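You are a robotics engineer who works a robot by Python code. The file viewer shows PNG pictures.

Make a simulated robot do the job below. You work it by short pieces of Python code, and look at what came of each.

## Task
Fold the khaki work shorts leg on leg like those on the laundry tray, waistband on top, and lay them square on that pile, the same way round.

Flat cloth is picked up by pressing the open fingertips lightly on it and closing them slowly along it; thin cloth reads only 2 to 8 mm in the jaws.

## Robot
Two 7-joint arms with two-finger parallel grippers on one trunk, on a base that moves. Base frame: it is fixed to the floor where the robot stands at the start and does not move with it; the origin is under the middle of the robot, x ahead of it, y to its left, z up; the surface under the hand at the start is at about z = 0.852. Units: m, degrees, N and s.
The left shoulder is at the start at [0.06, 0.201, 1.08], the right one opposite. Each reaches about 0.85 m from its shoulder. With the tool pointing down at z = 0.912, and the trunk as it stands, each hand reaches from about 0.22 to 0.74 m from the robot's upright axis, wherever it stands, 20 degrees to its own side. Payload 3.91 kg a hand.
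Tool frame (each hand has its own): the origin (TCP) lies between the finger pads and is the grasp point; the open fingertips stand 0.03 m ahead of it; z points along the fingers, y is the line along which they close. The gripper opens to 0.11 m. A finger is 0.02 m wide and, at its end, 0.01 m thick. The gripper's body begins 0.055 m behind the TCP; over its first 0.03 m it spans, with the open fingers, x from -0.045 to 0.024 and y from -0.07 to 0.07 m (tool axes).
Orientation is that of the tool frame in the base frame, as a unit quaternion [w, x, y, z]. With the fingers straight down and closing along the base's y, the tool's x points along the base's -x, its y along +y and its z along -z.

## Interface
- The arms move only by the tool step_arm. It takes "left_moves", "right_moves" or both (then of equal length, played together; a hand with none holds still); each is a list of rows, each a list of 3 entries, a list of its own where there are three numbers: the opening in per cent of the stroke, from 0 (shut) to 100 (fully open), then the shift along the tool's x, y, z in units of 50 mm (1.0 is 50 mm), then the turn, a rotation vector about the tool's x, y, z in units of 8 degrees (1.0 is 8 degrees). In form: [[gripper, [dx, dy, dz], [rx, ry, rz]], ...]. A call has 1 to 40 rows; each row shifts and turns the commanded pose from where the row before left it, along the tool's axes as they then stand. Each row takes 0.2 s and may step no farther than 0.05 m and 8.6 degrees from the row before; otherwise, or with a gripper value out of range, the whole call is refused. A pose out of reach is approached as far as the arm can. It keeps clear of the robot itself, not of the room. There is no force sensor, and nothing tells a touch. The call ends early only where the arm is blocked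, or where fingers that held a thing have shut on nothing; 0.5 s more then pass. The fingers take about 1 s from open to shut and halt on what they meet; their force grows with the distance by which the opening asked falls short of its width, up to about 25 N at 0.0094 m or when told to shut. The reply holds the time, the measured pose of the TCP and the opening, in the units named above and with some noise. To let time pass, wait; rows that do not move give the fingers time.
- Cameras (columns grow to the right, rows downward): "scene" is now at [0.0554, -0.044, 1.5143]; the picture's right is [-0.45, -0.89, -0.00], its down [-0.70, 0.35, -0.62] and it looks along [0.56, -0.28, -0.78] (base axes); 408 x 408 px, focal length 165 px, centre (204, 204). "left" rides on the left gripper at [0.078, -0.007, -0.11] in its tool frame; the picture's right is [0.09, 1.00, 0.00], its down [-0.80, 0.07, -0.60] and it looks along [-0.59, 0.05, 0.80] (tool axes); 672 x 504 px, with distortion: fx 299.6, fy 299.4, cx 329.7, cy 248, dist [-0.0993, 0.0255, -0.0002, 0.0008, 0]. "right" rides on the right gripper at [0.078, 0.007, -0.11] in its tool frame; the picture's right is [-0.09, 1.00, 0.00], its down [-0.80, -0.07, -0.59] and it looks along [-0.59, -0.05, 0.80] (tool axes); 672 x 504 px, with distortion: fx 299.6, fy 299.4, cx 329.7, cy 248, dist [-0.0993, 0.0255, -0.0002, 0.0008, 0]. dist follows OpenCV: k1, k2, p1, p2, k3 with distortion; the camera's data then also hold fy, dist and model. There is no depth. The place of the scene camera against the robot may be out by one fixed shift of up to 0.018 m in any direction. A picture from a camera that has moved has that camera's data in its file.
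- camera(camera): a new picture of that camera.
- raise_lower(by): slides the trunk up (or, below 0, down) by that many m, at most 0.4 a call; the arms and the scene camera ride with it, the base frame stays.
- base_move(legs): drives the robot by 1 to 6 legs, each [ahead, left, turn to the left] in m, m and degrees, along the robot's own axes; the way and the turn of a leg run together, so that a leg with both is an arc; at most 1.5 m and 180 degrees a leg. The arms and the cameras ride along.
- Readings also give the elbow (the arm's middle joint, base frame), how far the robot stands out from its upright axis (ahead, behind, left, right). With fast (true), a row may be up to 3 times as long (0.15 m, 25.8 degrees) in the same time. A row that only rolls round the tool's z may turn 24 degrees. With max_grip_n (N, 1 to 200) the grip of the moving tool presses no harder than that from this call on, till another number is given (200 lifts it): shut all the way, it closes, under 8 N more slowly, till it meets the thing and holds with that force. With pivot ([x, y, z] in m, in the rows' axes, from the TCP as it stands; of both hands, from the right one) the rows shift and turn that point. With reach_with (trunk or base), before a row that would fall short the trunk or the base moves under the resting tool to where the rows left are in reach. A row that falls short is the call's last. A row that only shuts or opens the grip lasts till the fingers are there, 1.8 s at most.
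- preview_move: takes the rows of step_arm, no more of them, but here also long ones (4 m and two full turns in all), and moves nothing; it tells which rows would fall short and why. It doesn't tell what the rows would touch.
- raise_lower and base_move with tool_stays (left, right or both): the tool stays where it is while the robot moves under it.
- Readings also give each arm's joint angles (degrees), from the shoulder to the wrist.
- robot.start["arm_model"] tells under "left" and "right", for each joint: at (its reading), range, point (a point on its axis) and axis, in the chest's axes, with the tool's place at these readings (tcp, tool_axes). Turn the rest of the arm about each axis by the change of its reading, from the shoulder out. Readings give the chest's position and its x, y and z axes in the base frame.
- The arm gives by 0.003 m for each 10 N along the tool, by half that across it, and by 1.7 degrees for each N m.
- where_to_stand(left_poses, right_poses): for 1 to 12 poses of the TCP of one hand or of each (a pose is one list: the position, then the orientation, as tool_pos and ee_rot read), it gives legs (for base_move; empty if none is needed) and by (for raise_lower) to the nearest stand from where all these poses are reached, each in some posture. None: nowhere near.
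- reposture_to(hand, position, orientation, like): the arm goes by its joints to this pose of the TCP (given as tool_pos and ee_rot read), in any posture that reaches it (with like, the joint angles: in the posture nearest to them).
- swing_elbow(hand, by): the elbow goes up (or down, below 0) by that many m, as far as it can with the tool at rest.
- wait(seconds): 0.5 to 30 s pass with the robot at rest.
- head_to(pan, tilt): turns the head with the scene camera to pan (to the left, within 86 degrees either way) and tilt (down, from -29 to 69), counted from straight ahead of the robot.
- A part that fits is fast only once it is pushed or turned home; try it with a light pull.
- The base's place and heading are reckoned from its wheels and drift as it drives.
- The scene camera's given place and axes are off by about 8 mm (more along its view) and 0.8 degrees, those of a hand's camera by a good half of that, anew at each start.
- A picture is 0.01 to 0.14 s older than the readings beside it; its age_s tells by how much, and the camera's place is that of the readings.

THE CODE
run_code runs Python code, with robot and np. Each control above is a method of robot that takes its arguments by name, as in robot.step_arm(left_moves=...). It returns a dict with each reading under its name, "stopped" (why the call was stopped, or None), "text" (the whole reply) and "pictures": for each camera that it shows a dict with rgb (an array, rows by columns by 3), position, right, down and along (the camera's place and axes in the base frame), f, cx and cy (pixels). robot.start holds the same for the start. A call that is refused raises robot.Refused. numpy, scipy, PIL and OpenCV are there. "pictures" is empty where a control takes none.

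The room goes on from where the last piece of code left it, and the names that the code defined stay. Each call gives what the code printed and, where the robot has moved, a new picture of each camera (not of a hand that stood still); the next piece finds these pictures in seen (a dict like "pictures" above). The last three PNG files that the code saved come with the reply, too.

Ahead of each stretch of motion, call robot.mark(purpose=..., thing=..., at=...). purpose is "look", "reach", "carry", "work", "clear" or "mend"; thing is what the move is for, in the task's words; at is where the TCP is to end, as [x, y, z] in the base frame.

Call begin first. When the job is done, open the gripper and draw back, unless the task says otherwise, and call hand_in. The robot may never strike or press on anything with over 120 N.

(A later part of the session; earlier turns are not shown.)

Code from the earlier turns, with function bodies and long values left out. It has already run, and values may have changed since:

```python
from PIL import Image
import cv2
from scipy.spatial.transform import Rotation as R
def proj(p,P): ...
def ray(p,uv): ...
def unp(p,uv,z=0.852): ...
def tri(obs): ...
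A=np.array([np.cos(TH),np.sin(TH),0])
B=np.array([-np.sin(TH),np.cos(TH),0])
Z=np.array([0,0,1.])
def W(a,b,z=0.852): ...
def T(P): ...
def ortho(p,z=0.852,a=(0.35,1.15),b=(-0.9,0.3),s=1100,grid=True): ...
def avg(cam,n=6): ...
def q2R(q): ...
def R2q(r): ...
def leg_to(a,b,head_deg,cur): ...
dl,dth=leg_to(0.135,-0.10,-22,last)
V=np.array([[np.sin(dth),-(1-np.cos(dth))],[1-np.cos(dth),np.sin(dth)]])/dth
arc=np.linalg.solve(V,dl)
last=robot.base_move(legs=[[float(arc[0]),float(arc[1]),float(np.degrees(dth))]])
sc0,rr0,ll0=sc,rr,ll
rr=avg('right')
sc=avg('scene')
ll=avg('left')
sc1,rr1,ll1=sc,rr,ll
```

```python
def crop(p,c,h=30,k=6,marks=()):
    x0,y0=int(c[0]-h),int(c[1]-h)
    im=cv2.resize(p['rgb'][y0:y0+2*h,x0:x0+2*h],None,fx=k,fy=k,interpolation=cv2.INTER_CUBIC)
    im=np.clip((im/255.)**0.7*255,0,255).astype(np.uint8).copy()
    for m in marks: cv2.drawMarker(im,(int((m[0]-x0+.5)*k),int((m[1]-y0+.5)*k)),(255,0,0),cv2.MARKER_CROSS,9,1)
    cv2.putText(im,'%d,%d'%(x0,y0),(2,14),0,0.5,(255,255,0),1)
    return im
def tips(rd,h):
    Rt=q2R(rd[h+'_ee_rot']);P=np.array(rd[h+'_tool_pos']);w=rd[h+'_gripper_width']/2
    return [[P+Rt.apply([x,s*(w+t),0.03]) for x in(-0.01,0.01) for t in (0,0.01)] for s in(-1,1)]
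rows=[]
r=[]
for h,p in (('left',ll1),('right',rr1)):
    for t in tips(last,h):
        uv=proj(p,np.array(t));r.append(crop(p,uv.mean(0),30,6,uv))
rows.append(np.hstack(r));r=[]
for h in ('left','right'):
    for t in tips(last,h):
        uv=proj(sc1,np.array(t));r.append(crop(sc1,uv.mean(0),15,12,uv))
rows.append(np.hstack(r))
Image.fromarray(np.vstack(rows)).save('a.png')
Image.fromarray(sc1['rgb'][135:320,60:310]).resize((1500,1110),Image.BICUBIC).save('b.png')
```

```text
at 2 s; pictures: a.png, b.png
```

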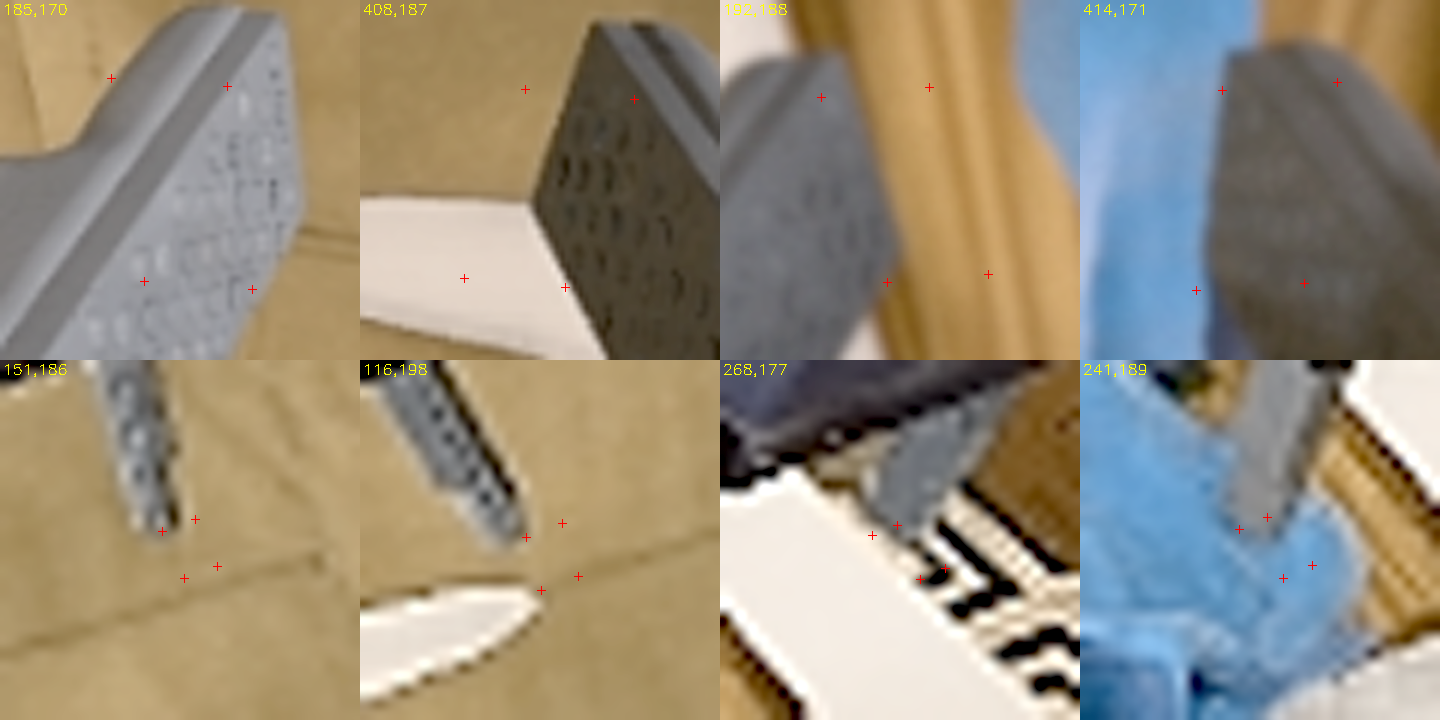

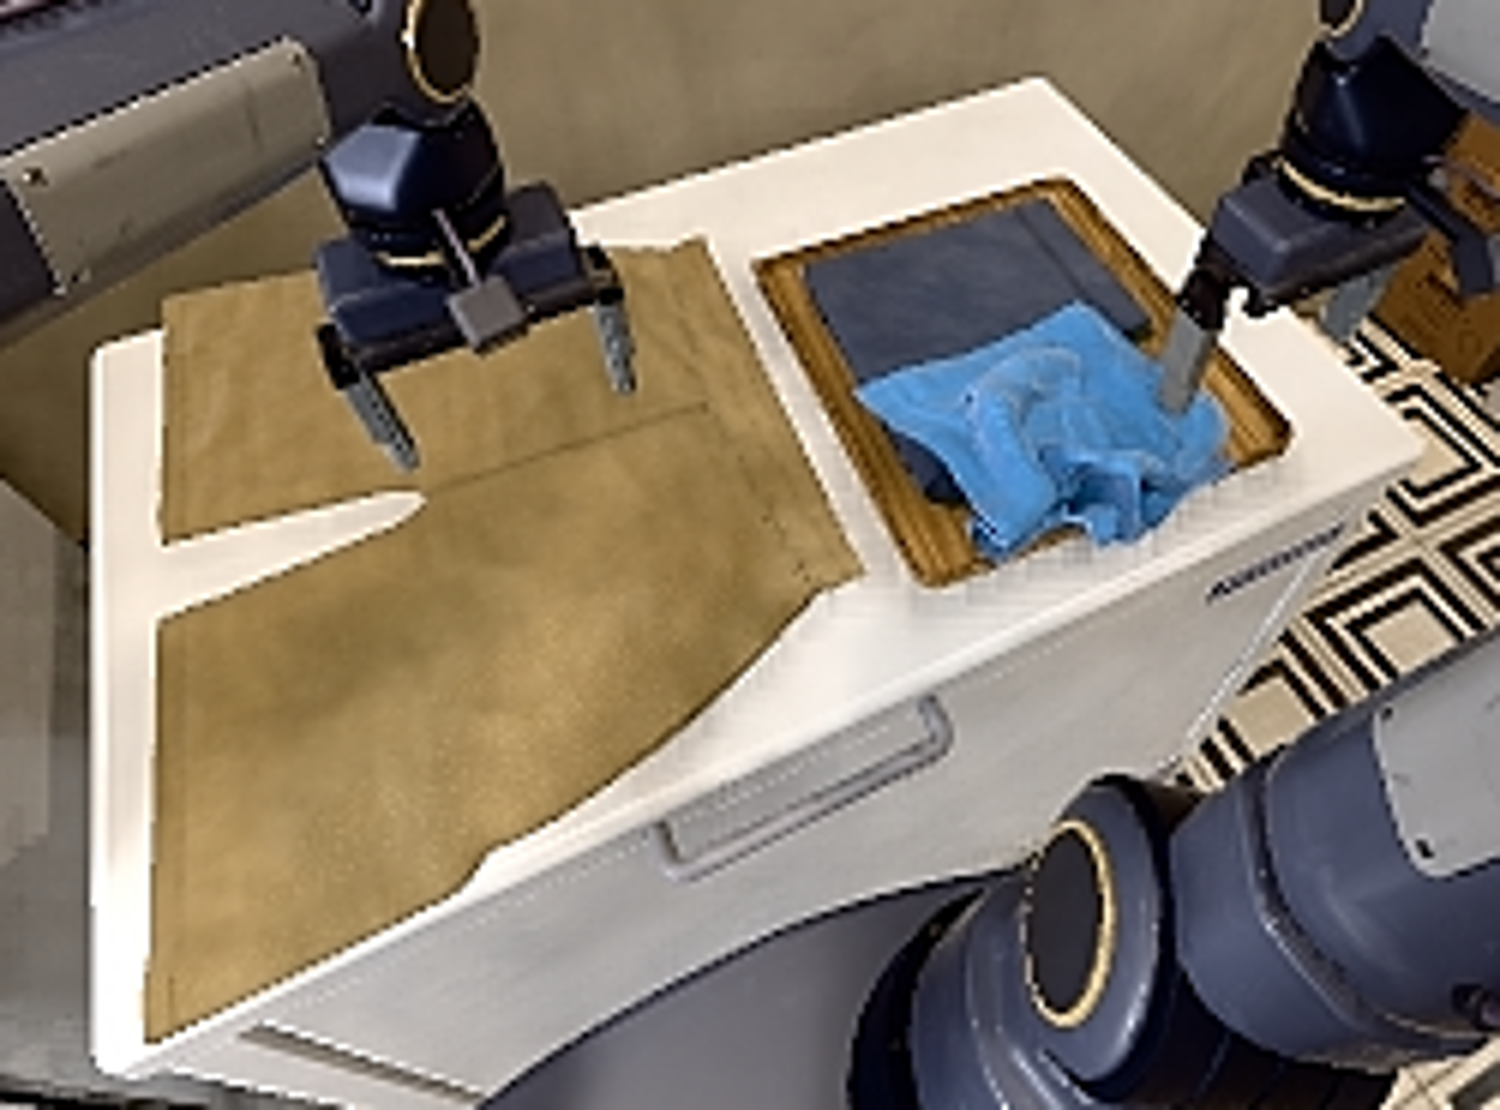

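```python
from scipy.optimize import least_squares
def o2uv(p,c,r,z=0.852): return proj(p,W(1.15-(r+.5)/1100,0.3-(c+.5)/1100,z))
def corr(p,x):
    q=dict(p);M=np.stack([p['right'],p['down'],p['along']],1)
    q['position']=p['position']+M@x[:3]; M2=M@R.from_rotvec(x[3:]).as_matrix()
    q['right'],q['down'],q['along']=M2.T; return q
PIC=dict(sc0=sc0,sc1=sc1,rr0=rr0,rr1=rr1,ll0=ll0,ll1=ll1)
F={
'crotch':(0.855,dict(sc0=(366,443),sc1=(362,443),rr1=(358,456),ll1=(368,479))),
'waistN':(0.855,dict(sc0=(678,688),sc1=(673,689),rr0=(685,705),rr1=(675,705),ll1=(674,716))),
'hemNin':(0.855,dict(sc1=(146,467),ll1=(154,501))),
'hemNout':(0.855,dict(sc0=(129,779),sc1=(122,782),ll0=(140,809))),
'notchW':(0.855,dict(sc0=(635,685),sc1=(628,689),rr0=(636,705),rr1=(622,707),ll1=(628,714))),
'notchP':(0.855,dict(sc0=(342,765),sc1=(335,768),ll0=(350,792),rr0=(345,782))),
'tabFL':(0.852,dict(sc0=(106,112),sc1=(104,111),rr1=(94,111))),
'tabFR':(0.852,dict(sc1=(1213,140),rr0=(1227,152))),
'tabNR':(0.852,dict(sc1=(1200,812),rr1=(1210,820))),
'towFL':(None,dict(sc1=(753,505),rr0=(761,515),rr1=(725,512),ll1=(757,550))),
'towFR':(None,dict(sc1=(1019,504),rr0=(1047,508),rr1=(995,503))),
'pileWN':(None,dict(sc1=(1065,566),rr0=(1091,573),rr1=(1064,573))),
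'pileWF':(None,dict(sc1=(1080,349),rr0=(1106,349))),
'hemFout':(0.855,dict(sc0=(177,68),sc1=(171,66))),
'waistF':(0.855,dict(sc0=(711,230),sc1=(707,232))),
'hemFin':(0.855,dict(sc1=(154,391))),
}
names=list(F)
OBS=[(i,k,o2uv(PIC[k],*v)) for i,n in enumerate(names) for k,v in F[n][1].items()]
def tp(h,v): return np.array(last[h+'_tool_pos'])+q2R(last[h+'_ee_rot']).apply(v)
FIX=[('ll1',tp('left',[.01,-.055,.03]),(232.3,171.8)),('ll1',tp('left',[-.01,-.055,.03]),(235.3,204.8)),('ll1',tp('left',[.01,.055,.03]),(446.2,190.2)),('ll1',tp('left',[-.01,.055,.03]),(435.8,220.7)),
('rr1',tp('right',[.01,-.055,.03]),(212,196.2)),('rr1',tp('right',[-.01,-.055,.03]),(222.3,228.3)),('rr1',tp('right',[.01,.055,.03]),(437.8,179.7)),('rr1',tp('right',[-.01,.055,.03]),(434.2,213)),
('sc1',tp('left',[.01,-.06,.03]),(163.8,200.6)),('sc1',tp('left',[.01,.06,.03]),(128,213.2)),('sc1',tp('right',[.01,-.06,.03]),(283.3,191.8)),('sc1',tp('right',[.01,.06,.03]),(255.7,203.6))]
def res(x):
    C=dict(sc=x[0:6],rr=x[6:12],ll=x[12:18]);od=x[18:21];dz=x[21];X=x[22:].reshape(-1,3)
    Q={k:corr(p,C[k[:2]]) for k,p in PIC.items()};r=[]
    for i,k,uv in OBS:
        P=X[i]
        if k[2]=='0': P=R.from_rotvec([0,0,od[2]]).apply(P)+np.r_[od[:2],0]
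        r+=list((proj(Q[k],P)-uv)/(0.6 if k[0]=='s' else 1.5))
    for k,P,uv in FIX: r+=list((proj(Q[k],P)-uv)/(0.8 if k[0]=='s' else 2.5))
    for i,n in enumerate(names):
        if F[n][0]: r.append((X[i,2]-F[n][0]-dz)/(0.015 if n=='hemFout' else 0.002))
    r+=list(x[0:3]/0.012)+list(x[3:6]/0.014)+list(x[6:9]/0.005)+list(x[9:12]/0.009)+list(x[12:15]/0.005)+list(x[15:18]/0.009)+list(od/[0.004,0.004,0.005])+[dz/0.004]
    return np.array(r)
X0=[unp(PIC[list(F[n][1])[0]],o2uv(PIC[list(F[n][1])[0]],*list(F[n][1].values())[0])) for n in names]
sol=least_squares(res,np.r_[np.zeros(22),np.ravel(X0)],loss='soft_l1');x=sol.x
print('rms',np.sqrt(np.mean(sol.fun**2)));print(x[:18].reshape(3,6),x[18:22])
CAL=dict(scene=x[0:6],right=x[6:12],left=x[12:18])
for n,P in zip(names,x[22:].reshape(-1,3)): print(n,T(P))
def cavg(c,n=5): return corr(avg(c,n),CAL[c])
sc=corr(sc1,CAL['scene']);rr=corr(rr1,CAL['right']);ll=corr(ll1,CAL['left'])
Image.fromarray(ortho(sc,z=0.855)).save('a.png')
Image.fromarray(np.hstack([ortho(p,z=0.885,a=(0.38,0.9),b=(-0.75,-0.3),s=1100) for p in (sc,corr(rr0,CAL['right']),ll)])).save('b.png')
```

```text
rms 0.5142752848419864
[[ 0.012  0.01   0.008  0.001 -0.002 -0.003]
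 [ 0.003  0.002  0.01   0.005  0.001 -0.004]
 [-0.004  0.004  0.001 -0.014 -0.006 -0.001]] [ 0.001 -0.002 -0.001  0.002]
crotch [ 0.725 -0.041  0.856]
waistN [ 0.508 -0.317  0.857]
hemNin [0.703 0.152 0.857]
hemNout [0.424 0.171 0.857]
notchW [ 0.508 -0.275  0.858]
notchP [ 0.438 -0.018  0.857]
tabFL [1.025 0.192 0.854]
tabFR [ 1.    -0.794  0.854]
tabNR [ 0.409 -0.791  0.854]
towFL [ 0.647 -0.375  0.886]
towFR [ 0.636 -0.586  0.907]
pileWN [ 0.608 -0.65   0.877]
pileWF [ 0.782 -0.652  0.886]
hemFout [1.056 0.13  0.858]
waistF [ 0.914 -0.345  0.857]
hemFin [0.771 0.145 0.857]
at 2 s; pictures: a.png, b.png
```

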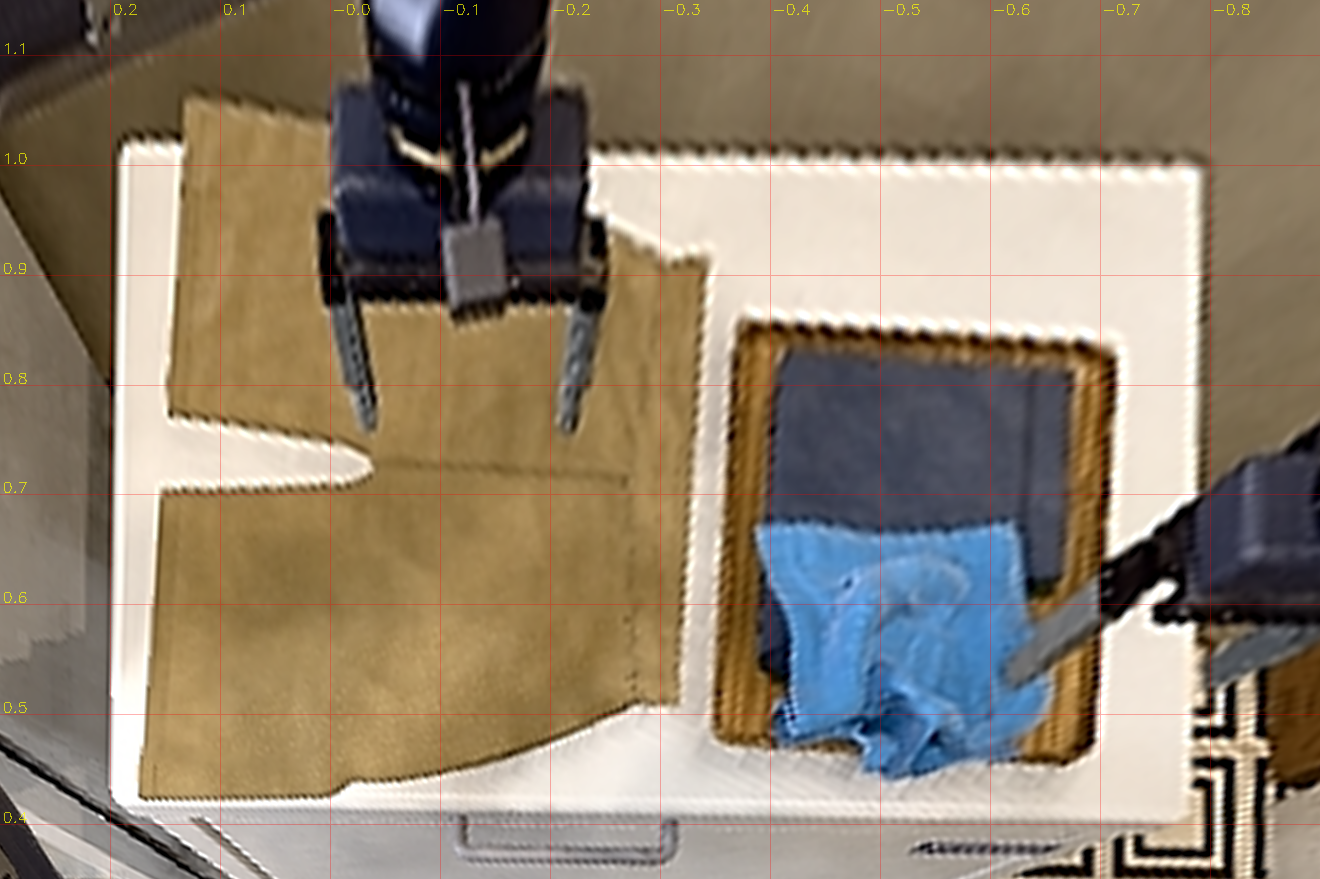

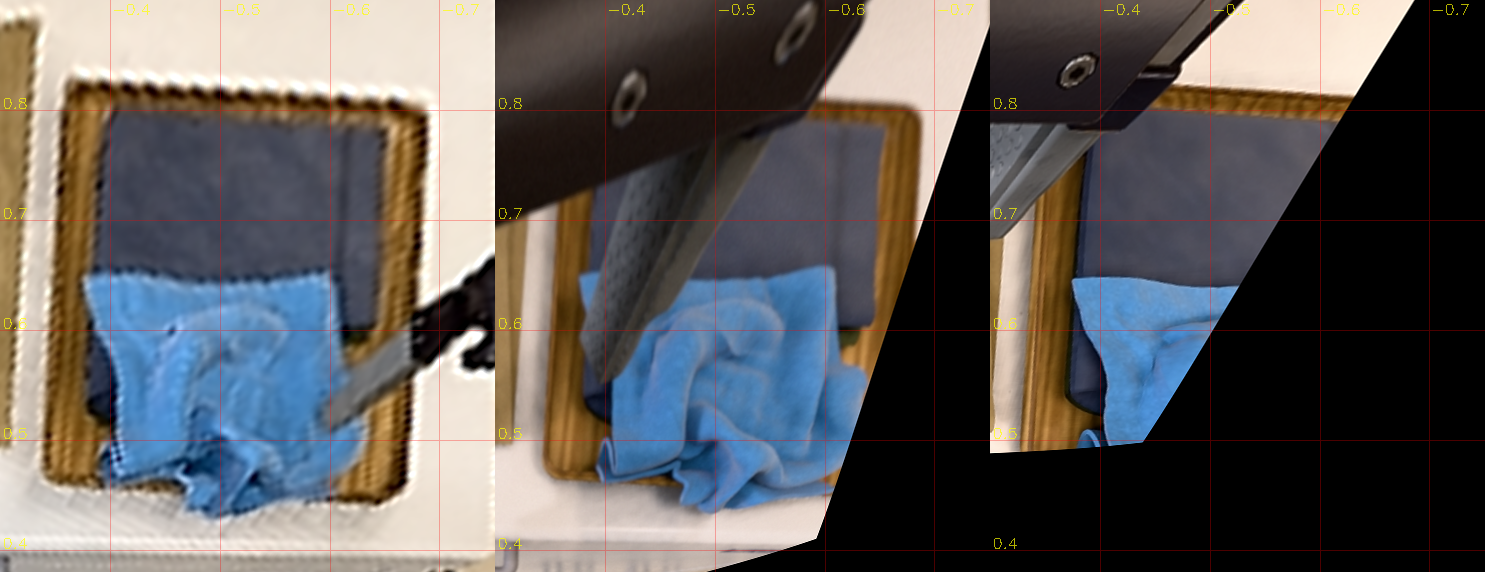

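```python
from scipy.spatial.transform import Slerp
from scipy.interpolate import PchipInterpolator
R0=R.from_matrix(np.stack([-A,B,-Z],1))
def ORI(fwd=0,yaw=0,side=0,roll=0):
    # roll about the tool axis, lean forward, yaw about the vertical, lean of the fingers to the left
    return R.from_rotvec(A*np.radians(side))*R.from_rotvec(Z*np.radians(yaw))*R.from_rotvec(-B*np.radians(fwd))*R0*R.from_rotvec([0,0,np.radians(roll)])
def at_tip(P,Rt):
    # TCP for which the lowest edge of the fingertips is at P
    xz=Rt.apply([1,0,0])[2]; s=-np.sign(xz) if abs(xz)>0.05 else 0
    return P-Rt.apply([0.01*s,0,0.03])
def cur(h): return np.array(last[h+'_tool_pos']),q2R(last[h+'_ee_rot'])
CMD={h:cur(h) for h in('left','right')}; GR=dict(left=100.,right=100.)
def rows_from(start,poses):
    P,Rt=start;out=[]
    for g,P2,R2 in poses:
        out.append([float(np.clip(g,0,100)),(Rt.inv().apply(P2-P)/0.05).tolist(),(np.degrees((Rt.inv()*R2).as_rotvec())/8).tolist()]);P,Rt=P2,R2
    return out
def path(h,wps,ns,start=None):
    # wps: [(grip,P,R)], ns: rows for each stretch; smooth through the waypoints
    P0,Rt=start or CMD[h]; t=np.r_[0,np.cumsum(ns)]
    Ps=PchipInterpolator(t,np.array([T(P0)]+[T(w[1]) for w in wps])); sl=Slerp(t,R.concatenate([Rt]+[w[2] for w in wps]))
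    g=[GR[h]]+[w[0] for w in wps]
    return [(np.interp(k,t,g),W(*Ps(k)),sl(k)) for k in range(1,int(t[-1])+1)]
def maxstep(rows): return max(np.linalg.norm(r[1])*.05 for r in rows),max(np.linalg.norm(r[2])*8 for r in rows)
def show():
    for h in('left','right'):
        P,Rt=cur(h);print(h,'tcp',T(P),'err mm',(T(P)-T(CMD[h][0]))*1000,'rot err %.1f'%np.degrees((Rt.inv()*CMD[h][1]).magnitude()),'w',last[h+'_gripper_width'],last[h+'_joint angles'],'elbow',T(last[h+'_elbow']))
    print('stopped',last['stopped'],'chest',T(last['chest position']),'t',last['t'])
def go(L=None,Rr=None,preview=False,**kw):
    global last
    a={}
    if L: a['left_moves']=rows_from(CMD['left'],L)
    if Rr: a['right_moves']=rows_from(CMD['right'],Rr)
    print({k:(len(v),np.round(maxstep(v),3)) for k,v in a.items()})
    if preview: print(robot.preview_move(**a)['text']);return
    last=robot.step_arm(**a,**kw)
    for h,ps in(('left',L),('right',Rr)):
        if ps: CMD[h]=(ps[-1][1],ps[-1][2]);GR[h]=ps[-1][0]
    if last['stopped'] or 'short' in last['text']: print(last['text'])
    show()
for aL,tL in((1.0,45),(1.0,50),(0.98,45)):
    RL=ORI(tL,-4);RR=ORI(25,-4)
    PL=at_tip(W(aL,0.105,0.852),RL);PR=at_tip(W(0.893,-0.31,0.852),RR)
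    L=path('left',[(45,PL+W(-0.08,0,0.08),RL),(45,PL,RL)],[14,4]);Rr=path('right',[(45,PR+W(-0.06,0,0.08),RR),(45,PR,RR)],[14,4])
    print(aL,tL);go(L,Rr,preview=True)
```

```text
1.0 45
{'left_moves': (18, array([0.04 , 3.237])), 'right_moves': (18, array([0.048, 1.815]))}
every row is in reach
1.0 50
{'left_moves': (18, array([0.039, 3.593])), 'right_moves': (18, array([0.048, 1.815]))}
every row is in reach
0.98 45
{'left_moves': (18, array([0.038, 3.237])), 'right_moves': (18, array([0.048, 1.815]))}
every row is in reach
at 2 s; pictures: scene
```

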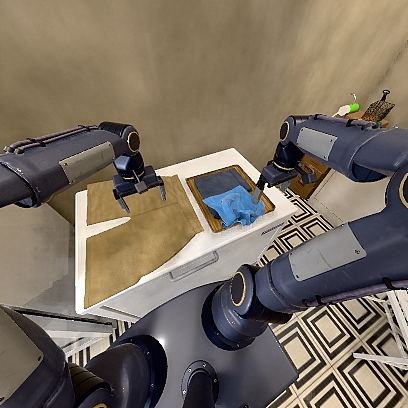

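```python
SP=np.radians(-3.5)
SA=np.cos(SP)*A+np.sin(SP)*B; SB=-np.sin(SP)*A+np.cos(SP)*B   # across and along the shorts
C0=W(0.725,-0.041,0)
def foldpath(tip0,R_0,fw0,fw1,dyaw,apex,zend,n,g=0,extra=0.0):
    r=(tip0-C0)@SA; out=[]
    for k in range(1,n+1):
        u=k/n; s=0.5*u+0.5*(0.5-0.5*np.cos(np.pi*u)); ph=np.pi*s
        tip=tip0-SA*(r+extra/2)*(1-np.cos(ph))+Z*(apex*np.sin(ph)**1.15+(zend-tip0[2])*s)
        e=np.clip((s-0.08)/0.8,0,1)
        Rt=ORI(fw0+(fw1-fw0)*s,-3.5+dyaw*e)
        out.append((g,tip-Rt.apply([0.01,0,0.03]),Rt))
    return out
RL=ORI(45,-3.5);RR=ORI(25,-3.5)
tL=W(1.003,0.099,0.852);tR=W(0.893,-0.306,0.852)
PL=at_tip(tL,RL);PR=at_tip(tR,RR)
L=path('left',[(45,PL+W(-0.06,0,0.06),RL),(45,PL,RL)],[12,2]);Rr=path('right',[(45,PR+W(-0.04,0,0.06),RR),(45,PR,RR)],[12,2])
L+=foldpath(tL,RL,45,12,-160,0.18,0.868,26);Rr+=foldpath(tR,RR,25,12,150,0.125,0.868,26)
rl=rows_from(CMD['left'],L);r2=rows_from(CMD['right'],Rr)
print(maxstep(rl),maxstep(r2))
print(robot.preview_move(left_moves=rl,right_moves=r2)['text'])
```

```text
(np.float64(0.0453408821550932), np.float64(10.006153130920076)) (np.float64(0.05830864521726679), np.float64(9.278098290591101))
left hand would fall short: row 14, 15, 16 (row 14: joint 4 at its end (1 is at the shoulder); short by 0.005 m and 0.0 degrees; another posture of the arm reaches the last pose; with reach_with the robot looks for a place from which the rows are in reach)
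at 2 s; pictures: scene
```

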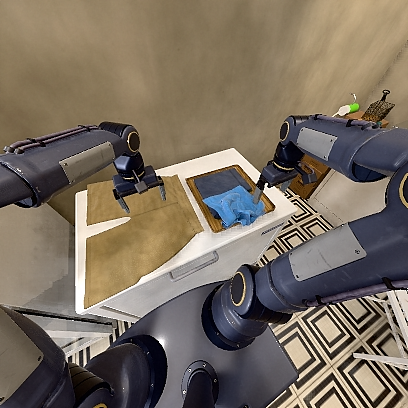

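```python
RL=ORI(50,-3.5);RR=ORI(25,-3.5)
PL=at_tip(tL,RL);PR=at_tip(tR,RR)
L=path('left',[(45,PL+W(-0.045,0,0.055),RL)],[12]);Rr=path('right',[(45,PR+W(-0.025,0,0.055),RR)],[12])
L2=L+[(45,PL,RL)]+foldpath(tL,RL,50,38,-165,0.18,0.868,26);R2=Rr+[(45,PR,RR)]+foldpath(tR,RR,25,20,160,0.125,0.868,26)
print(robot.preview_move(left_moves=rows_from(CMD['left'],L2),right_moves=rows_from(CMD['right'],R2))['text'])
robot.mark(purpose='reach',thing='far leg of the khaki work shorts',at=PL.tolist())
go(L,Rr)
rr=cavg('right');sc=cavg('scene');ll=cavg('left')
Image.fromarray(np.hstack([ortho(ll,z=0.856,a=(0.85,1.12),b=(-0.02,0.25),s=2500),ortho(rr,z=0.856,a=(0.75,1.02),b=(-0.44,-0.17),s=2500)])).save('a.png')
```

```text
every row is in reach
{'left_moves': (12, array([0.039, 4.189])), 'right_moves': (12, array([0.044, 2.112]))}
left tcp [0.941 0.101 0.934] err mm [-0.141  0.65  -0.244] rot err 0.2 w 0.0492 [-0.9, 67.1, -4.8, 49.6, -28.1, 14.3, 12.7] elbow [0.503 0.144 1.205]
right tcp [ 0.864 -0.304  0.94 ] err mm [-0.294  1.521  1.285] rot err 0.3 w 0.0492 [1.0, 60.9, 6.6, 51.9, -37.0, 46.4, 20.8] elbow [ 0.486 -0.36   1.232]
stopped None chest [ 0.134 -0.097  1.079] t 5.4
at 5 s; pictures: scene, right, left, a.png
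```

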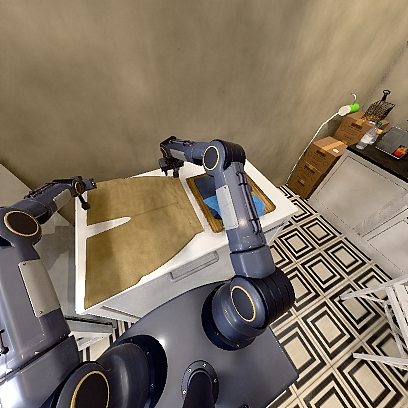

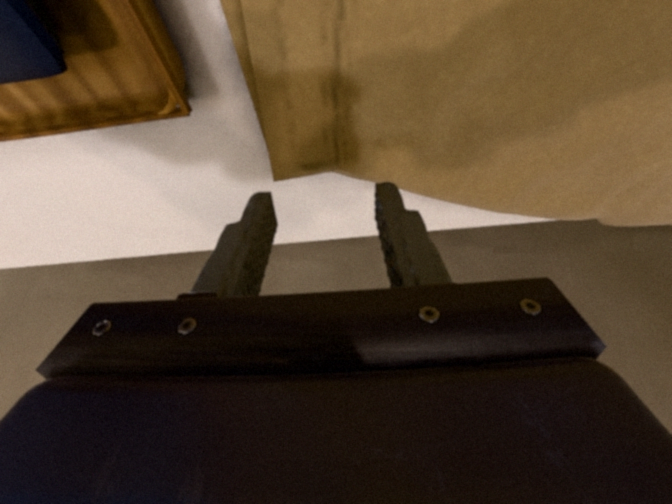

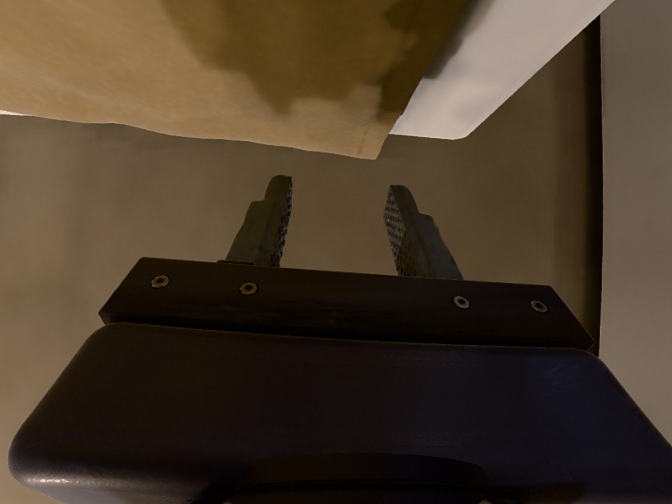

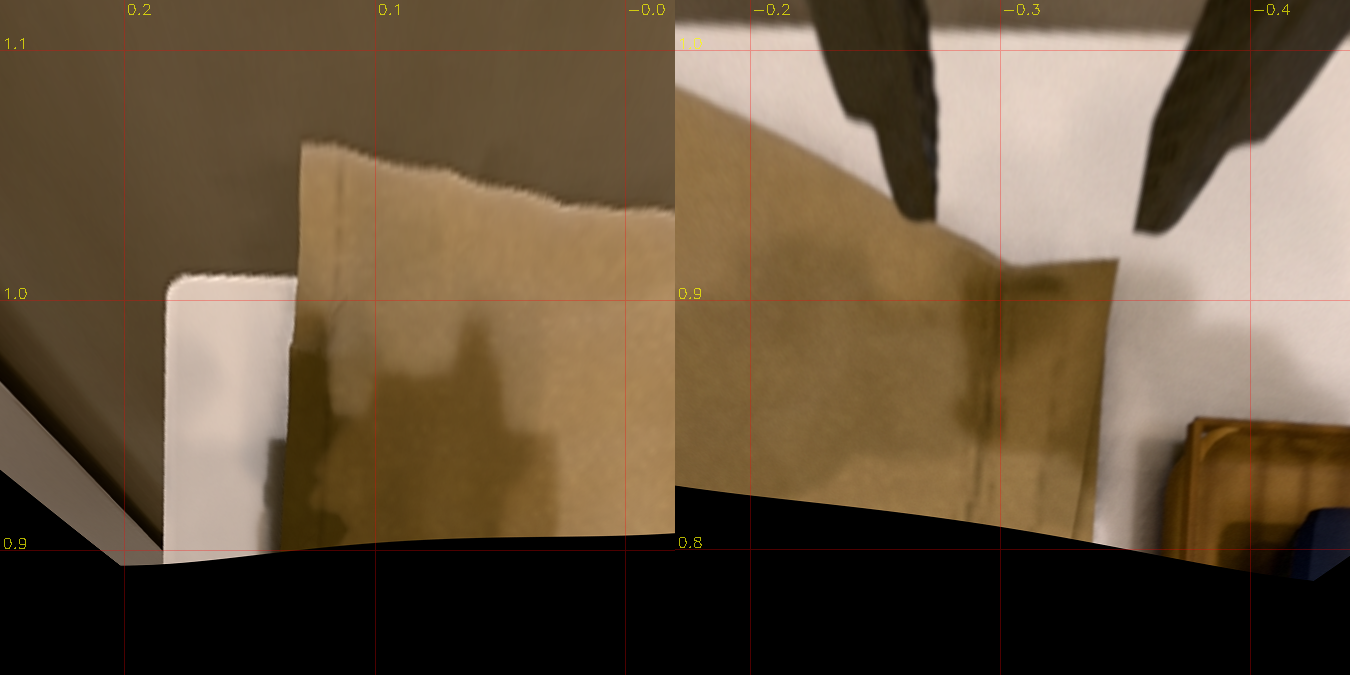

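```python
tL=W(1.002,0.098,0.852);tR=W(0.895,-0.308,0.852)
PL=at_tip(tL,RL);PR=at_tip(tR,RR)
L=path('left',[(45,PL+W(-0.004,0,0.018),RL),(45,PL+W(0,0,0.002),RL)],[3,3]);Rr=path('right',[(45,PR+W(-0.002,0,0.018),RR),(45,PR+W(0,0,0.002),RR)],[3,3])
go(L,Rr)
def tipz(h):
    P,Rt=cur(h);return min((P+Rt.apply([x,y,0.03]))[2] for x in(-.01,.01) for y in(-1e-9,1e-9))
print(tipz('left'),tipz('right'))
```

```text
{'left_moves': (6, array([0.024, 0.   ])), 'right_moves': (6, array([0.019, 0.   ]))}
left tcp [0.986 0.1   0.882] err mm [0.542 0.505 0.656] rot err 0.1 w 0.0491 [3.2, 84.6, 3.7, 22.0, -26.4, 23.7, 2.2] elbow [0.527 0.132 1.103]
right tcp [ 0.891 -0.307  0.887] err mm [-0.712  0.995  1.785] rot err 0.3 w 0.0491 [2.5, 71.0, 6.8, 40.7, -36.3, 46.2, 17.5] elbow [ 0.51  -0.35   1.178]
stopped None chest [ 0.134 -0.097  1.079] t 7.1
0.8546509580264666 0.8557951220642557
at 7 s; pictures: scene, right, left
```

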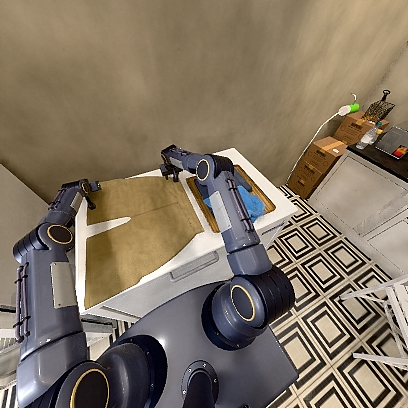

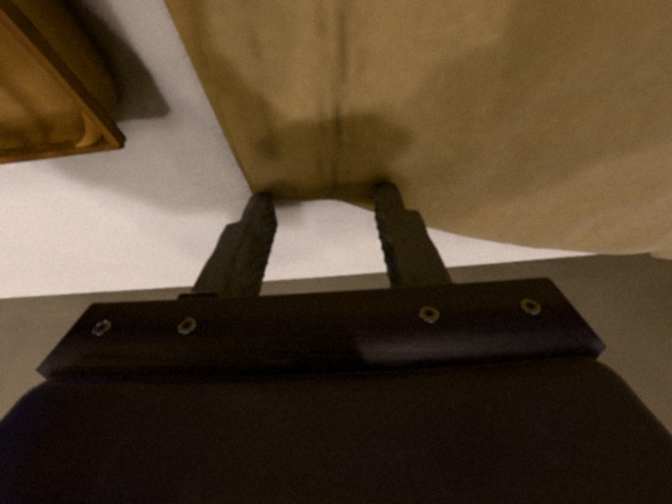

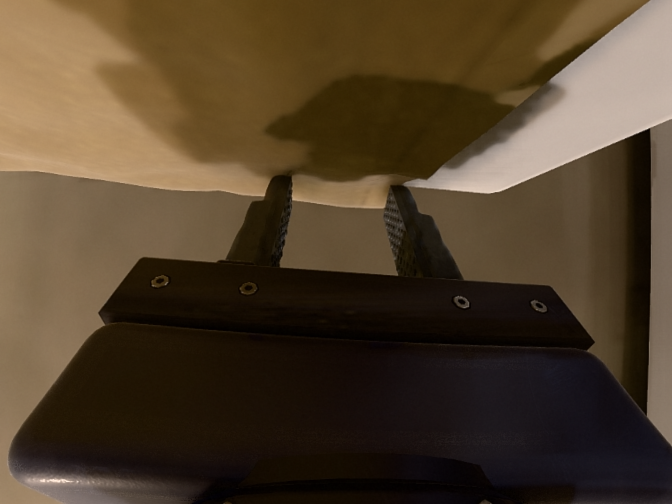

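```python
go([(45,PL+W(0,0,-0.001),RL)],[(45,PR+W(0,0,-0.002),RR)])
print(tipz('left'),tipz('right'))
```

```text
{'left_moves': (1, array([0.003, 0.   ])), 'right_moves': (1, array([0.004, 0.   ]))}
left tcp [0.986 0.099 0.881] err mm [0.449 0.468 3.456] rot err 0.2 w 0.0491 [3.2, 84.7, 3.6, 22.0, -26.5, 23.5, 2.2] elbow [0.527 0.131 1.102]
right tcp [ 0.891 -0.307  0.886] err mm [-0.341  1.145  4.985] rot err 0.4 w 0.0492 [2.5, 71.3, 6.8, 40.4, -36.3, 46.1, 17.5] elbow [ 0.51  -0.349  1.177]
stopped None chest [ 0.134 -0.097  1.079] t 7.5
0.8544802529303941 0.855003658592421
at 8 s; pictures: scene
```

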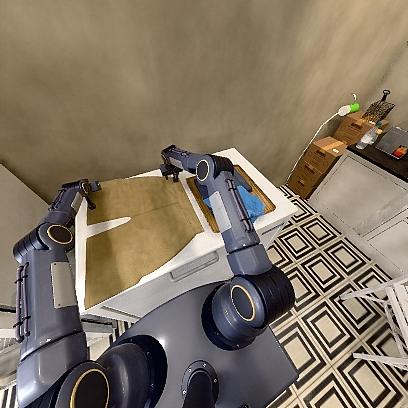

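```python
robot.mark(purpose='reach',thing='far leg of the khaki work shorts',at=PL.tolist())
gs=[39,33,27,21,15,9,3,0,0]
go([(g,PL+W(0,0,-0.001),RL) for g in gs],[(g,PR+W(0,0,-0.001),RR) for g in gs])
rr=cavg('right');ll=cavg('left')
Image.fromarray(np.hstack([crop(ll,(338,200),100,3),crop(rr,(326,200),100,3)])).save('a.png')
```

```text
{'left_moves': (9, array([0., 0.])), 'right_moves': (9, array([0.001, 0.   ]))}
left tcp [0.986 0.099 0.881] err mm [0.376 0.114 3.256] rot err 0.4 w 0.0065 [3.2, 84.7, 3.5, 22.3, -26.4, 23.0, 2.3] elbow [0.527 0.131 1.102]
right tcp [ 0.892 -0.306  0.887] err mm [0.233 1.592 4.285] rot err 0.2 w 0.0057 [2.6, 71.6, 7.1, 39.6, -35.8, 46.8, 16.9] elbow [ 0.511 -0.35   1.175]
stopped None chest [ 0.134 -0.097  1.079] t 17.4
at 17 s; pictures: scene, right, left, a.png
```

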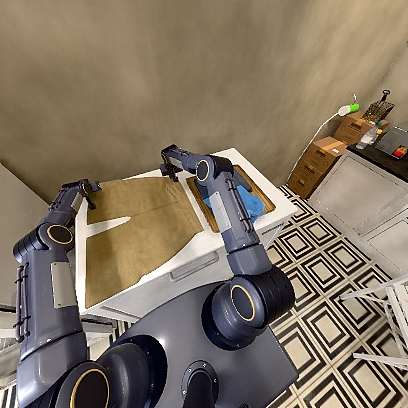

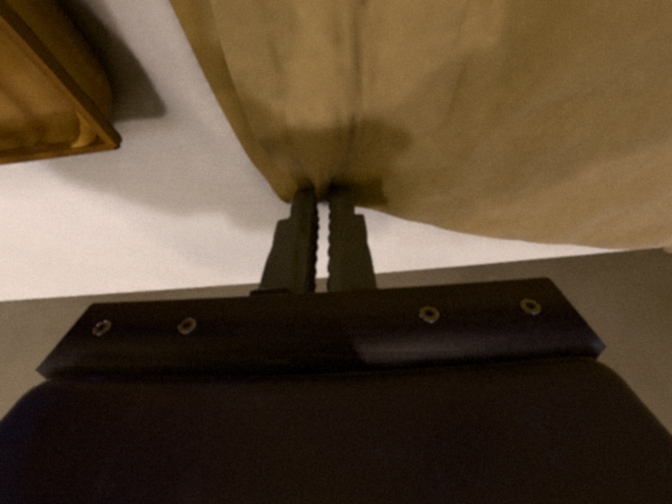

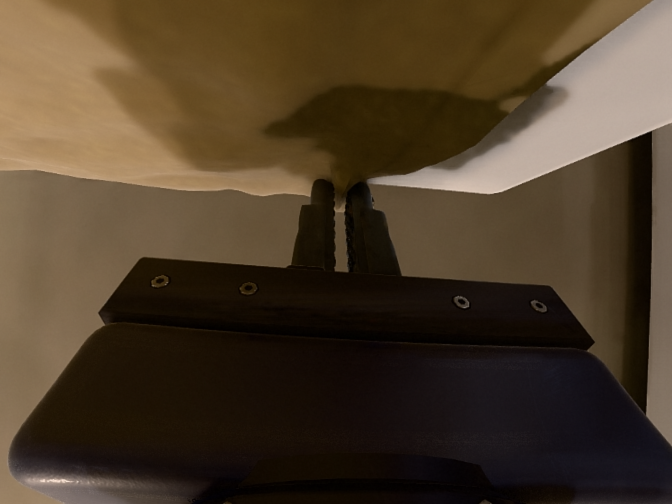

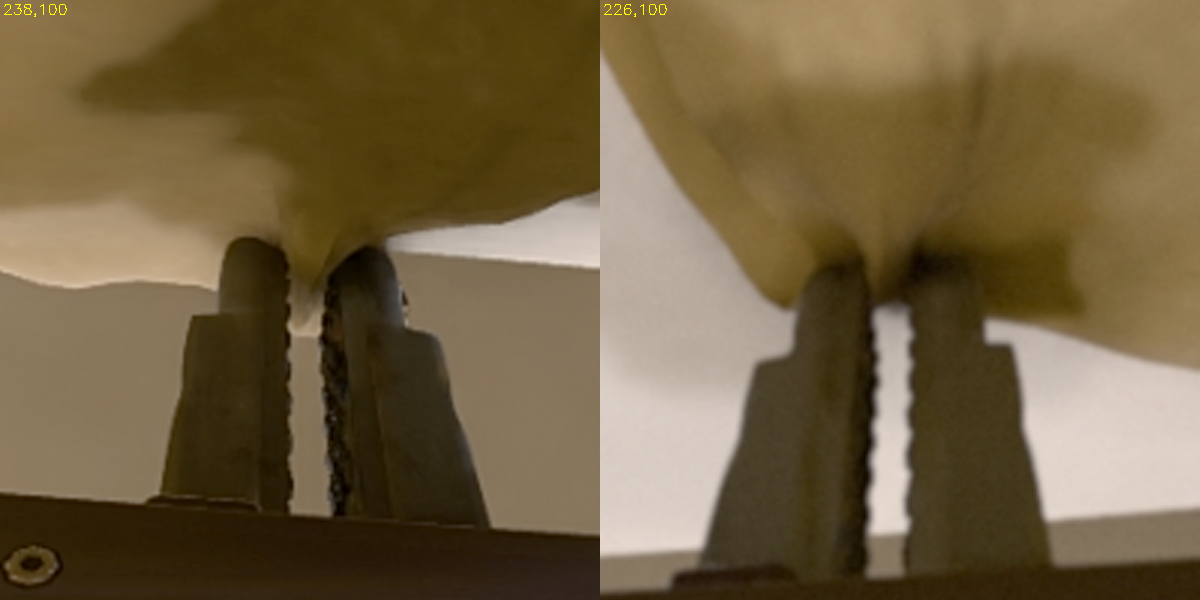

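```python
tL=W(1.002,0.098,0.8545);tR=W(0.895,-0.308,0.8545)
FL=foldpath(tL,RL,50,38,-165,0.18,0.868,32);FR=foldpath(tR,RR,25,20,160,0.125,0.868,32)
go(FL,FR,preview=True)
robot.mark(purpose='work',thing='far leg of the khaki work shorts',at=FL[-1][1].tolist())
go(FL[:20],FR[:20])
sc=cavg('scene')
Image.fromarray(sc['rgb'][135:320,60:310]).resize((1250,925),Image.BICUBIC).save('a.png')
```

```text
{'left_moves': (32, array([0.032, 8.291])), 'right_moves': (32, array([0.023, 8.028]))}
every row is in reach
{'left_moves': (20, array([0.032, 8.291])), 'right_moves': (20, array([0.023, 8.028]))}
left tcp [0.612 0.133 1.048] err mm [-1.716 -0.059  0.451] rot err 0.7 w 0.0033 [40.1, 48.5, 55.5, 71.5, -18.0, 96.5, -107.2] elbow [0.385 0.334 1.234]
right tcp [ 0.62  -0.29   1.004] err mm [-1.487  2.435  1.365] rot err 0.3 w 0.0022 [32.2, 41.1, 47.0, 86.3, -28.3, 74.0, -91.6] elbow [ 0.378 -0.498  1.278]
stopped None chest [ 0.134 -0.097  1.079] t 21.9
at 23 s; pictures: scene, right, left, a.png
```

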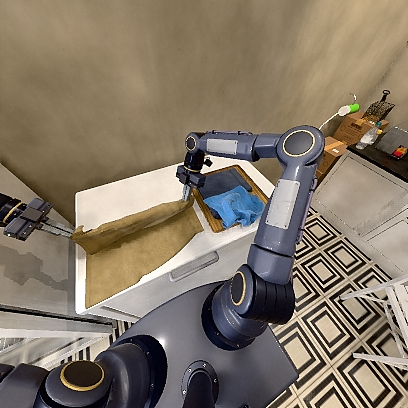

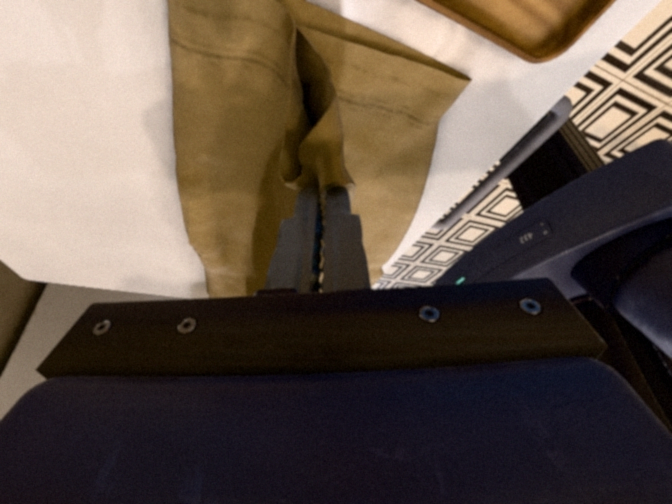

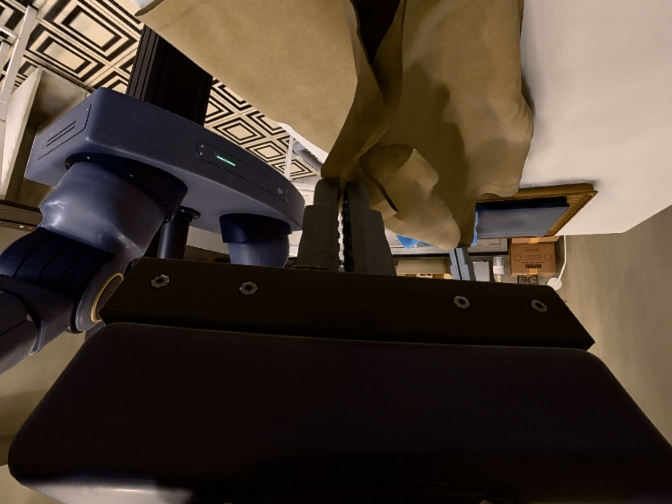

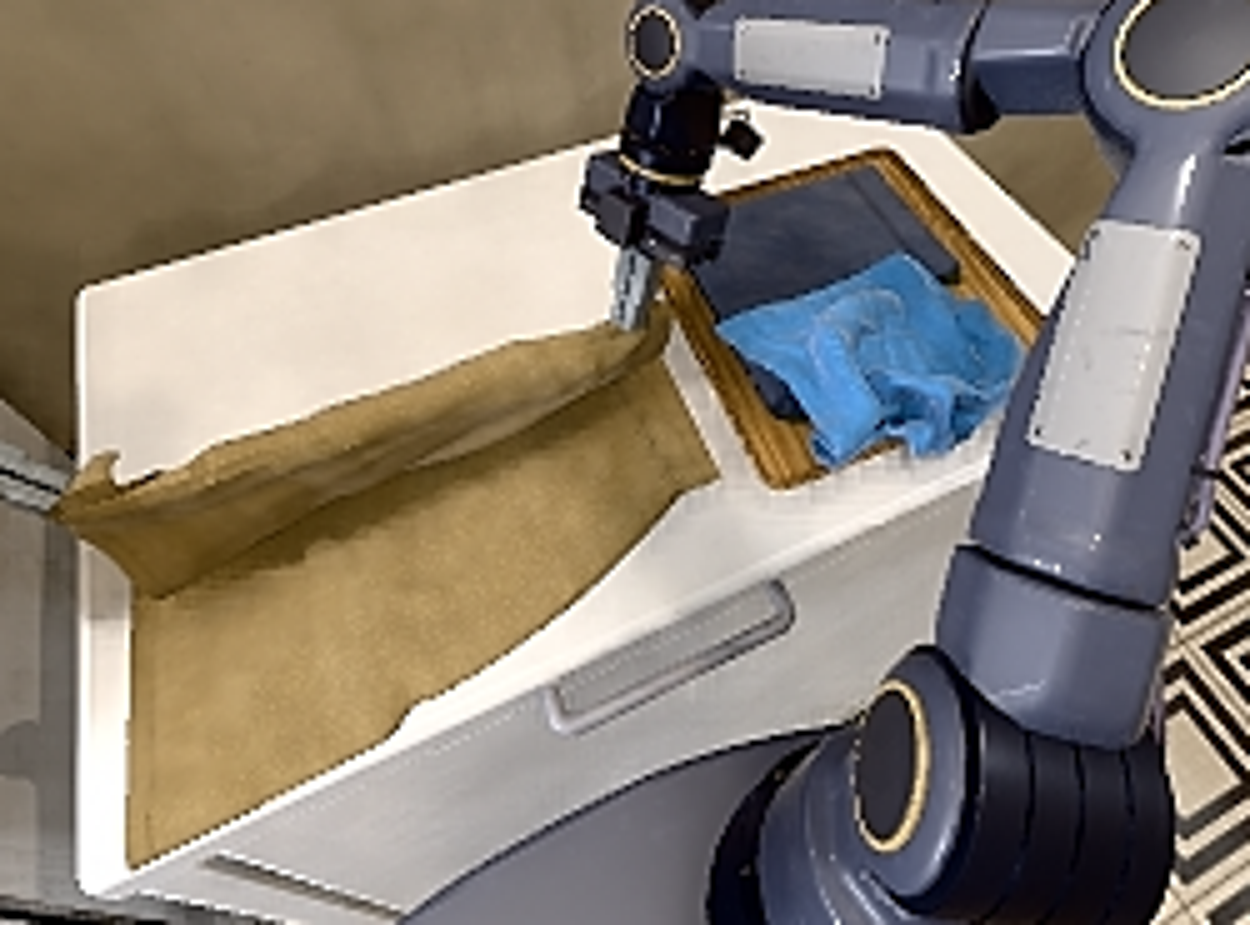

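```python
def az(p,uv):
    d=T(ray(p,uv))[:2];return T(p['position'])[:2],d/np.linalg.norm(d)
ls=[az(corr(ll0,CAL['left']),uv) for uv in[(400,158),(433,220)]]+[az(corr(ll1,CAL['left']),(650,94))]+[az(corr(sc0,CAL['scene']),np.array(uv)/3) for uv in[(245,550),(100,365),(20,265)]]
M=sum(np.eye(2)-np.outer(d,d) for c,d in ls);v=sum((np.eye(2)-np.outer(d,d))@c for c,d in ls)
X=np.linalg.solve(M,v);print('fridge gasket line a,b',X,[round(float(np.cross(np.r_[d,0],np.r_[X-c,0])[2]),3) for c,d in ls])
rr=cavg('right');ll=cavg('left')
Image.fromarray(ortho(sc,z=0.856,a=(0.35,1.05),b=(-0.45,0.25),s=1400)).save('a.png')
Image.fromarray(ll['rgb'][0:280,180:560]).resize((1140,840),Image.BICUBIC).save('b.png')
```

```text
fridge gasket line a,b [0.522 0.366] [-0.003, -0.005, 0.004, 0.001, 0.002, 0.002]
at 23 s; pictures: a.png, b.png
```

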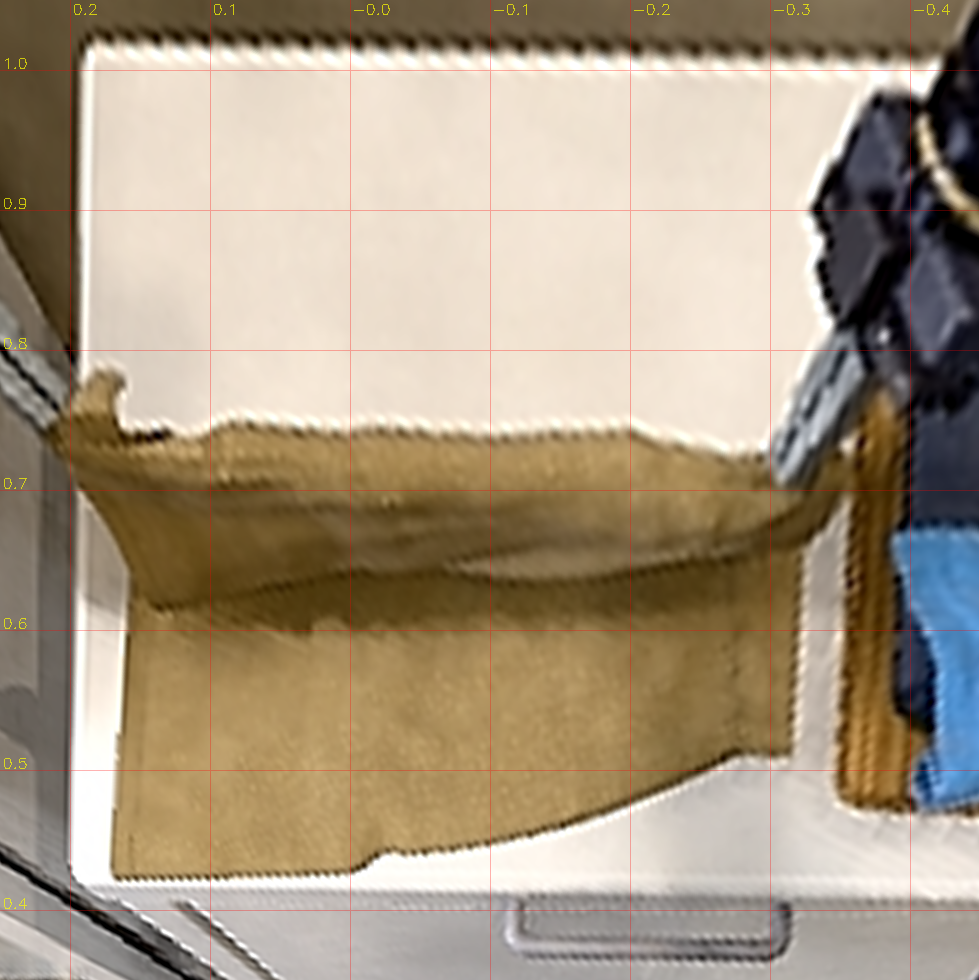

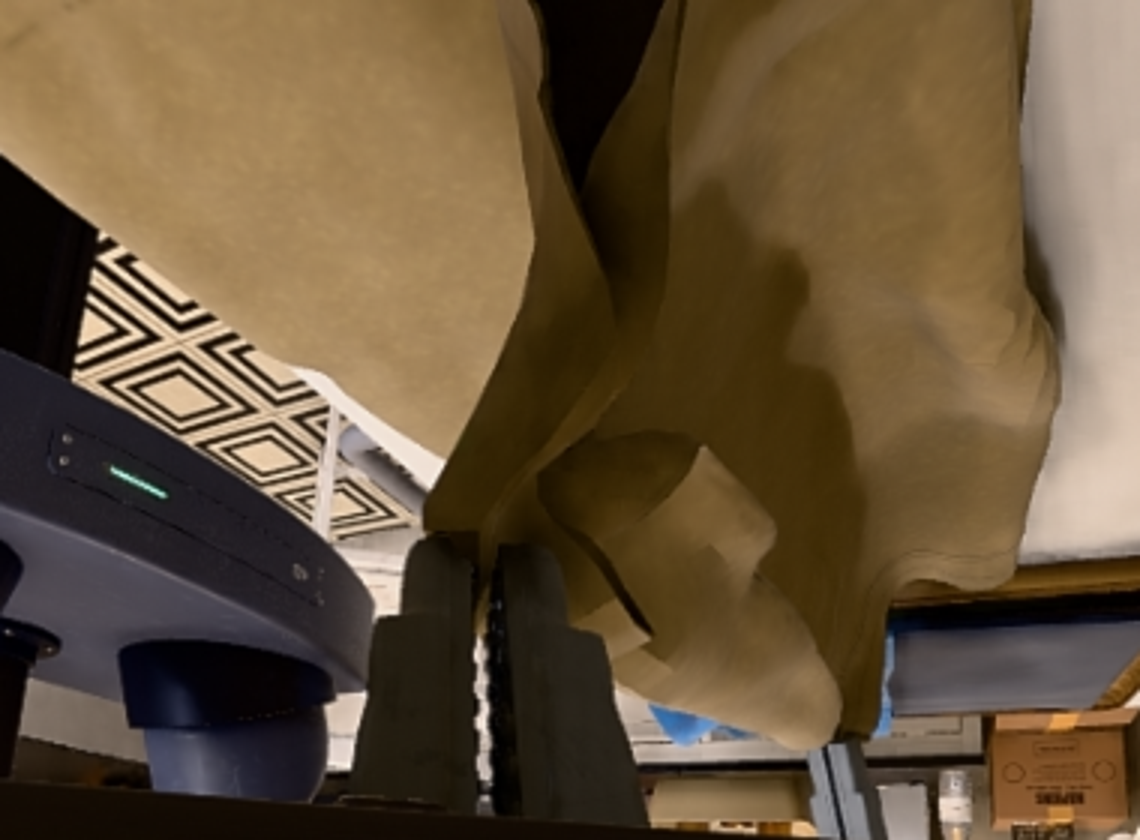

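```python
robot.mark(purpose='work',thing='far leg of the khaki work shorts',at=FL[-1][1].tolist())
last=robot.swing_elbow(hand='left',by=0.05);show()
go(FL[20:29],FR[20:29],preview=True)
go(FL[20:29],FR[20:29])
sc=cavg('scene');rr=cavg('right');ll=cavg('left')
Image.fromarray(ortho(sc,z=0.86,a=(0.35,1.05),b=(-0.45,0.25),s=1400)).save('a.png')
```

```text
left tcp [0.612 0.132 1.048] err mm [-1.975 -0.487  0.351] rot err 0.7 w 0.0033 [30.6, 41.8, 34.5, 71.7, -5.4, 94.3, -117.5] elbow [0.385 0.298 1.278]
right tcp [ 0.62  -0.291  1.004] err mm [-1.505  2.212  1.465] rot err 0.3 w 0.0022 [32.2, 41.2, 46.9, 86.3, -28.4, 73.9, -91.6] elbow [ 0.379 -0.497  1.279]
stopped None chest [ 0.134 -0.097  1.081] t 24.3
{'left_moves': (9, array([0.028, 7.81 ])), 'right_moves': (9, array([0.02 , 7.563]))}
every row is in reach
{'left_moves': (9, array([0.028, 7.81 ])), 'right_moves': (9, array([0.02 , 7.563]))}
left tcp [0.482 0.129 0.923] err mm [-0.432 -3.171  0.945] rot err 1.4 w 0.0036 [32.4, 45.1, 35.3, 100.2, -29.6, 84.3, -144.1] elbow [0.394 0.306 1.261]
right tcp [ 0.525 -0.282  0.918] err mm [-2.371  3.516  1.465] rot err 0.8 w 0.0024 [35.5, 46.9, 49.1, 104.5, -43.4, 71.8, -119.1] elbow [ 0.392 -0.513  1.248]
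stopped None chest [ 0.133 -0.097  1.08 ] t 26.6
at 27 s; pictures: scene, right, left, a.png
```

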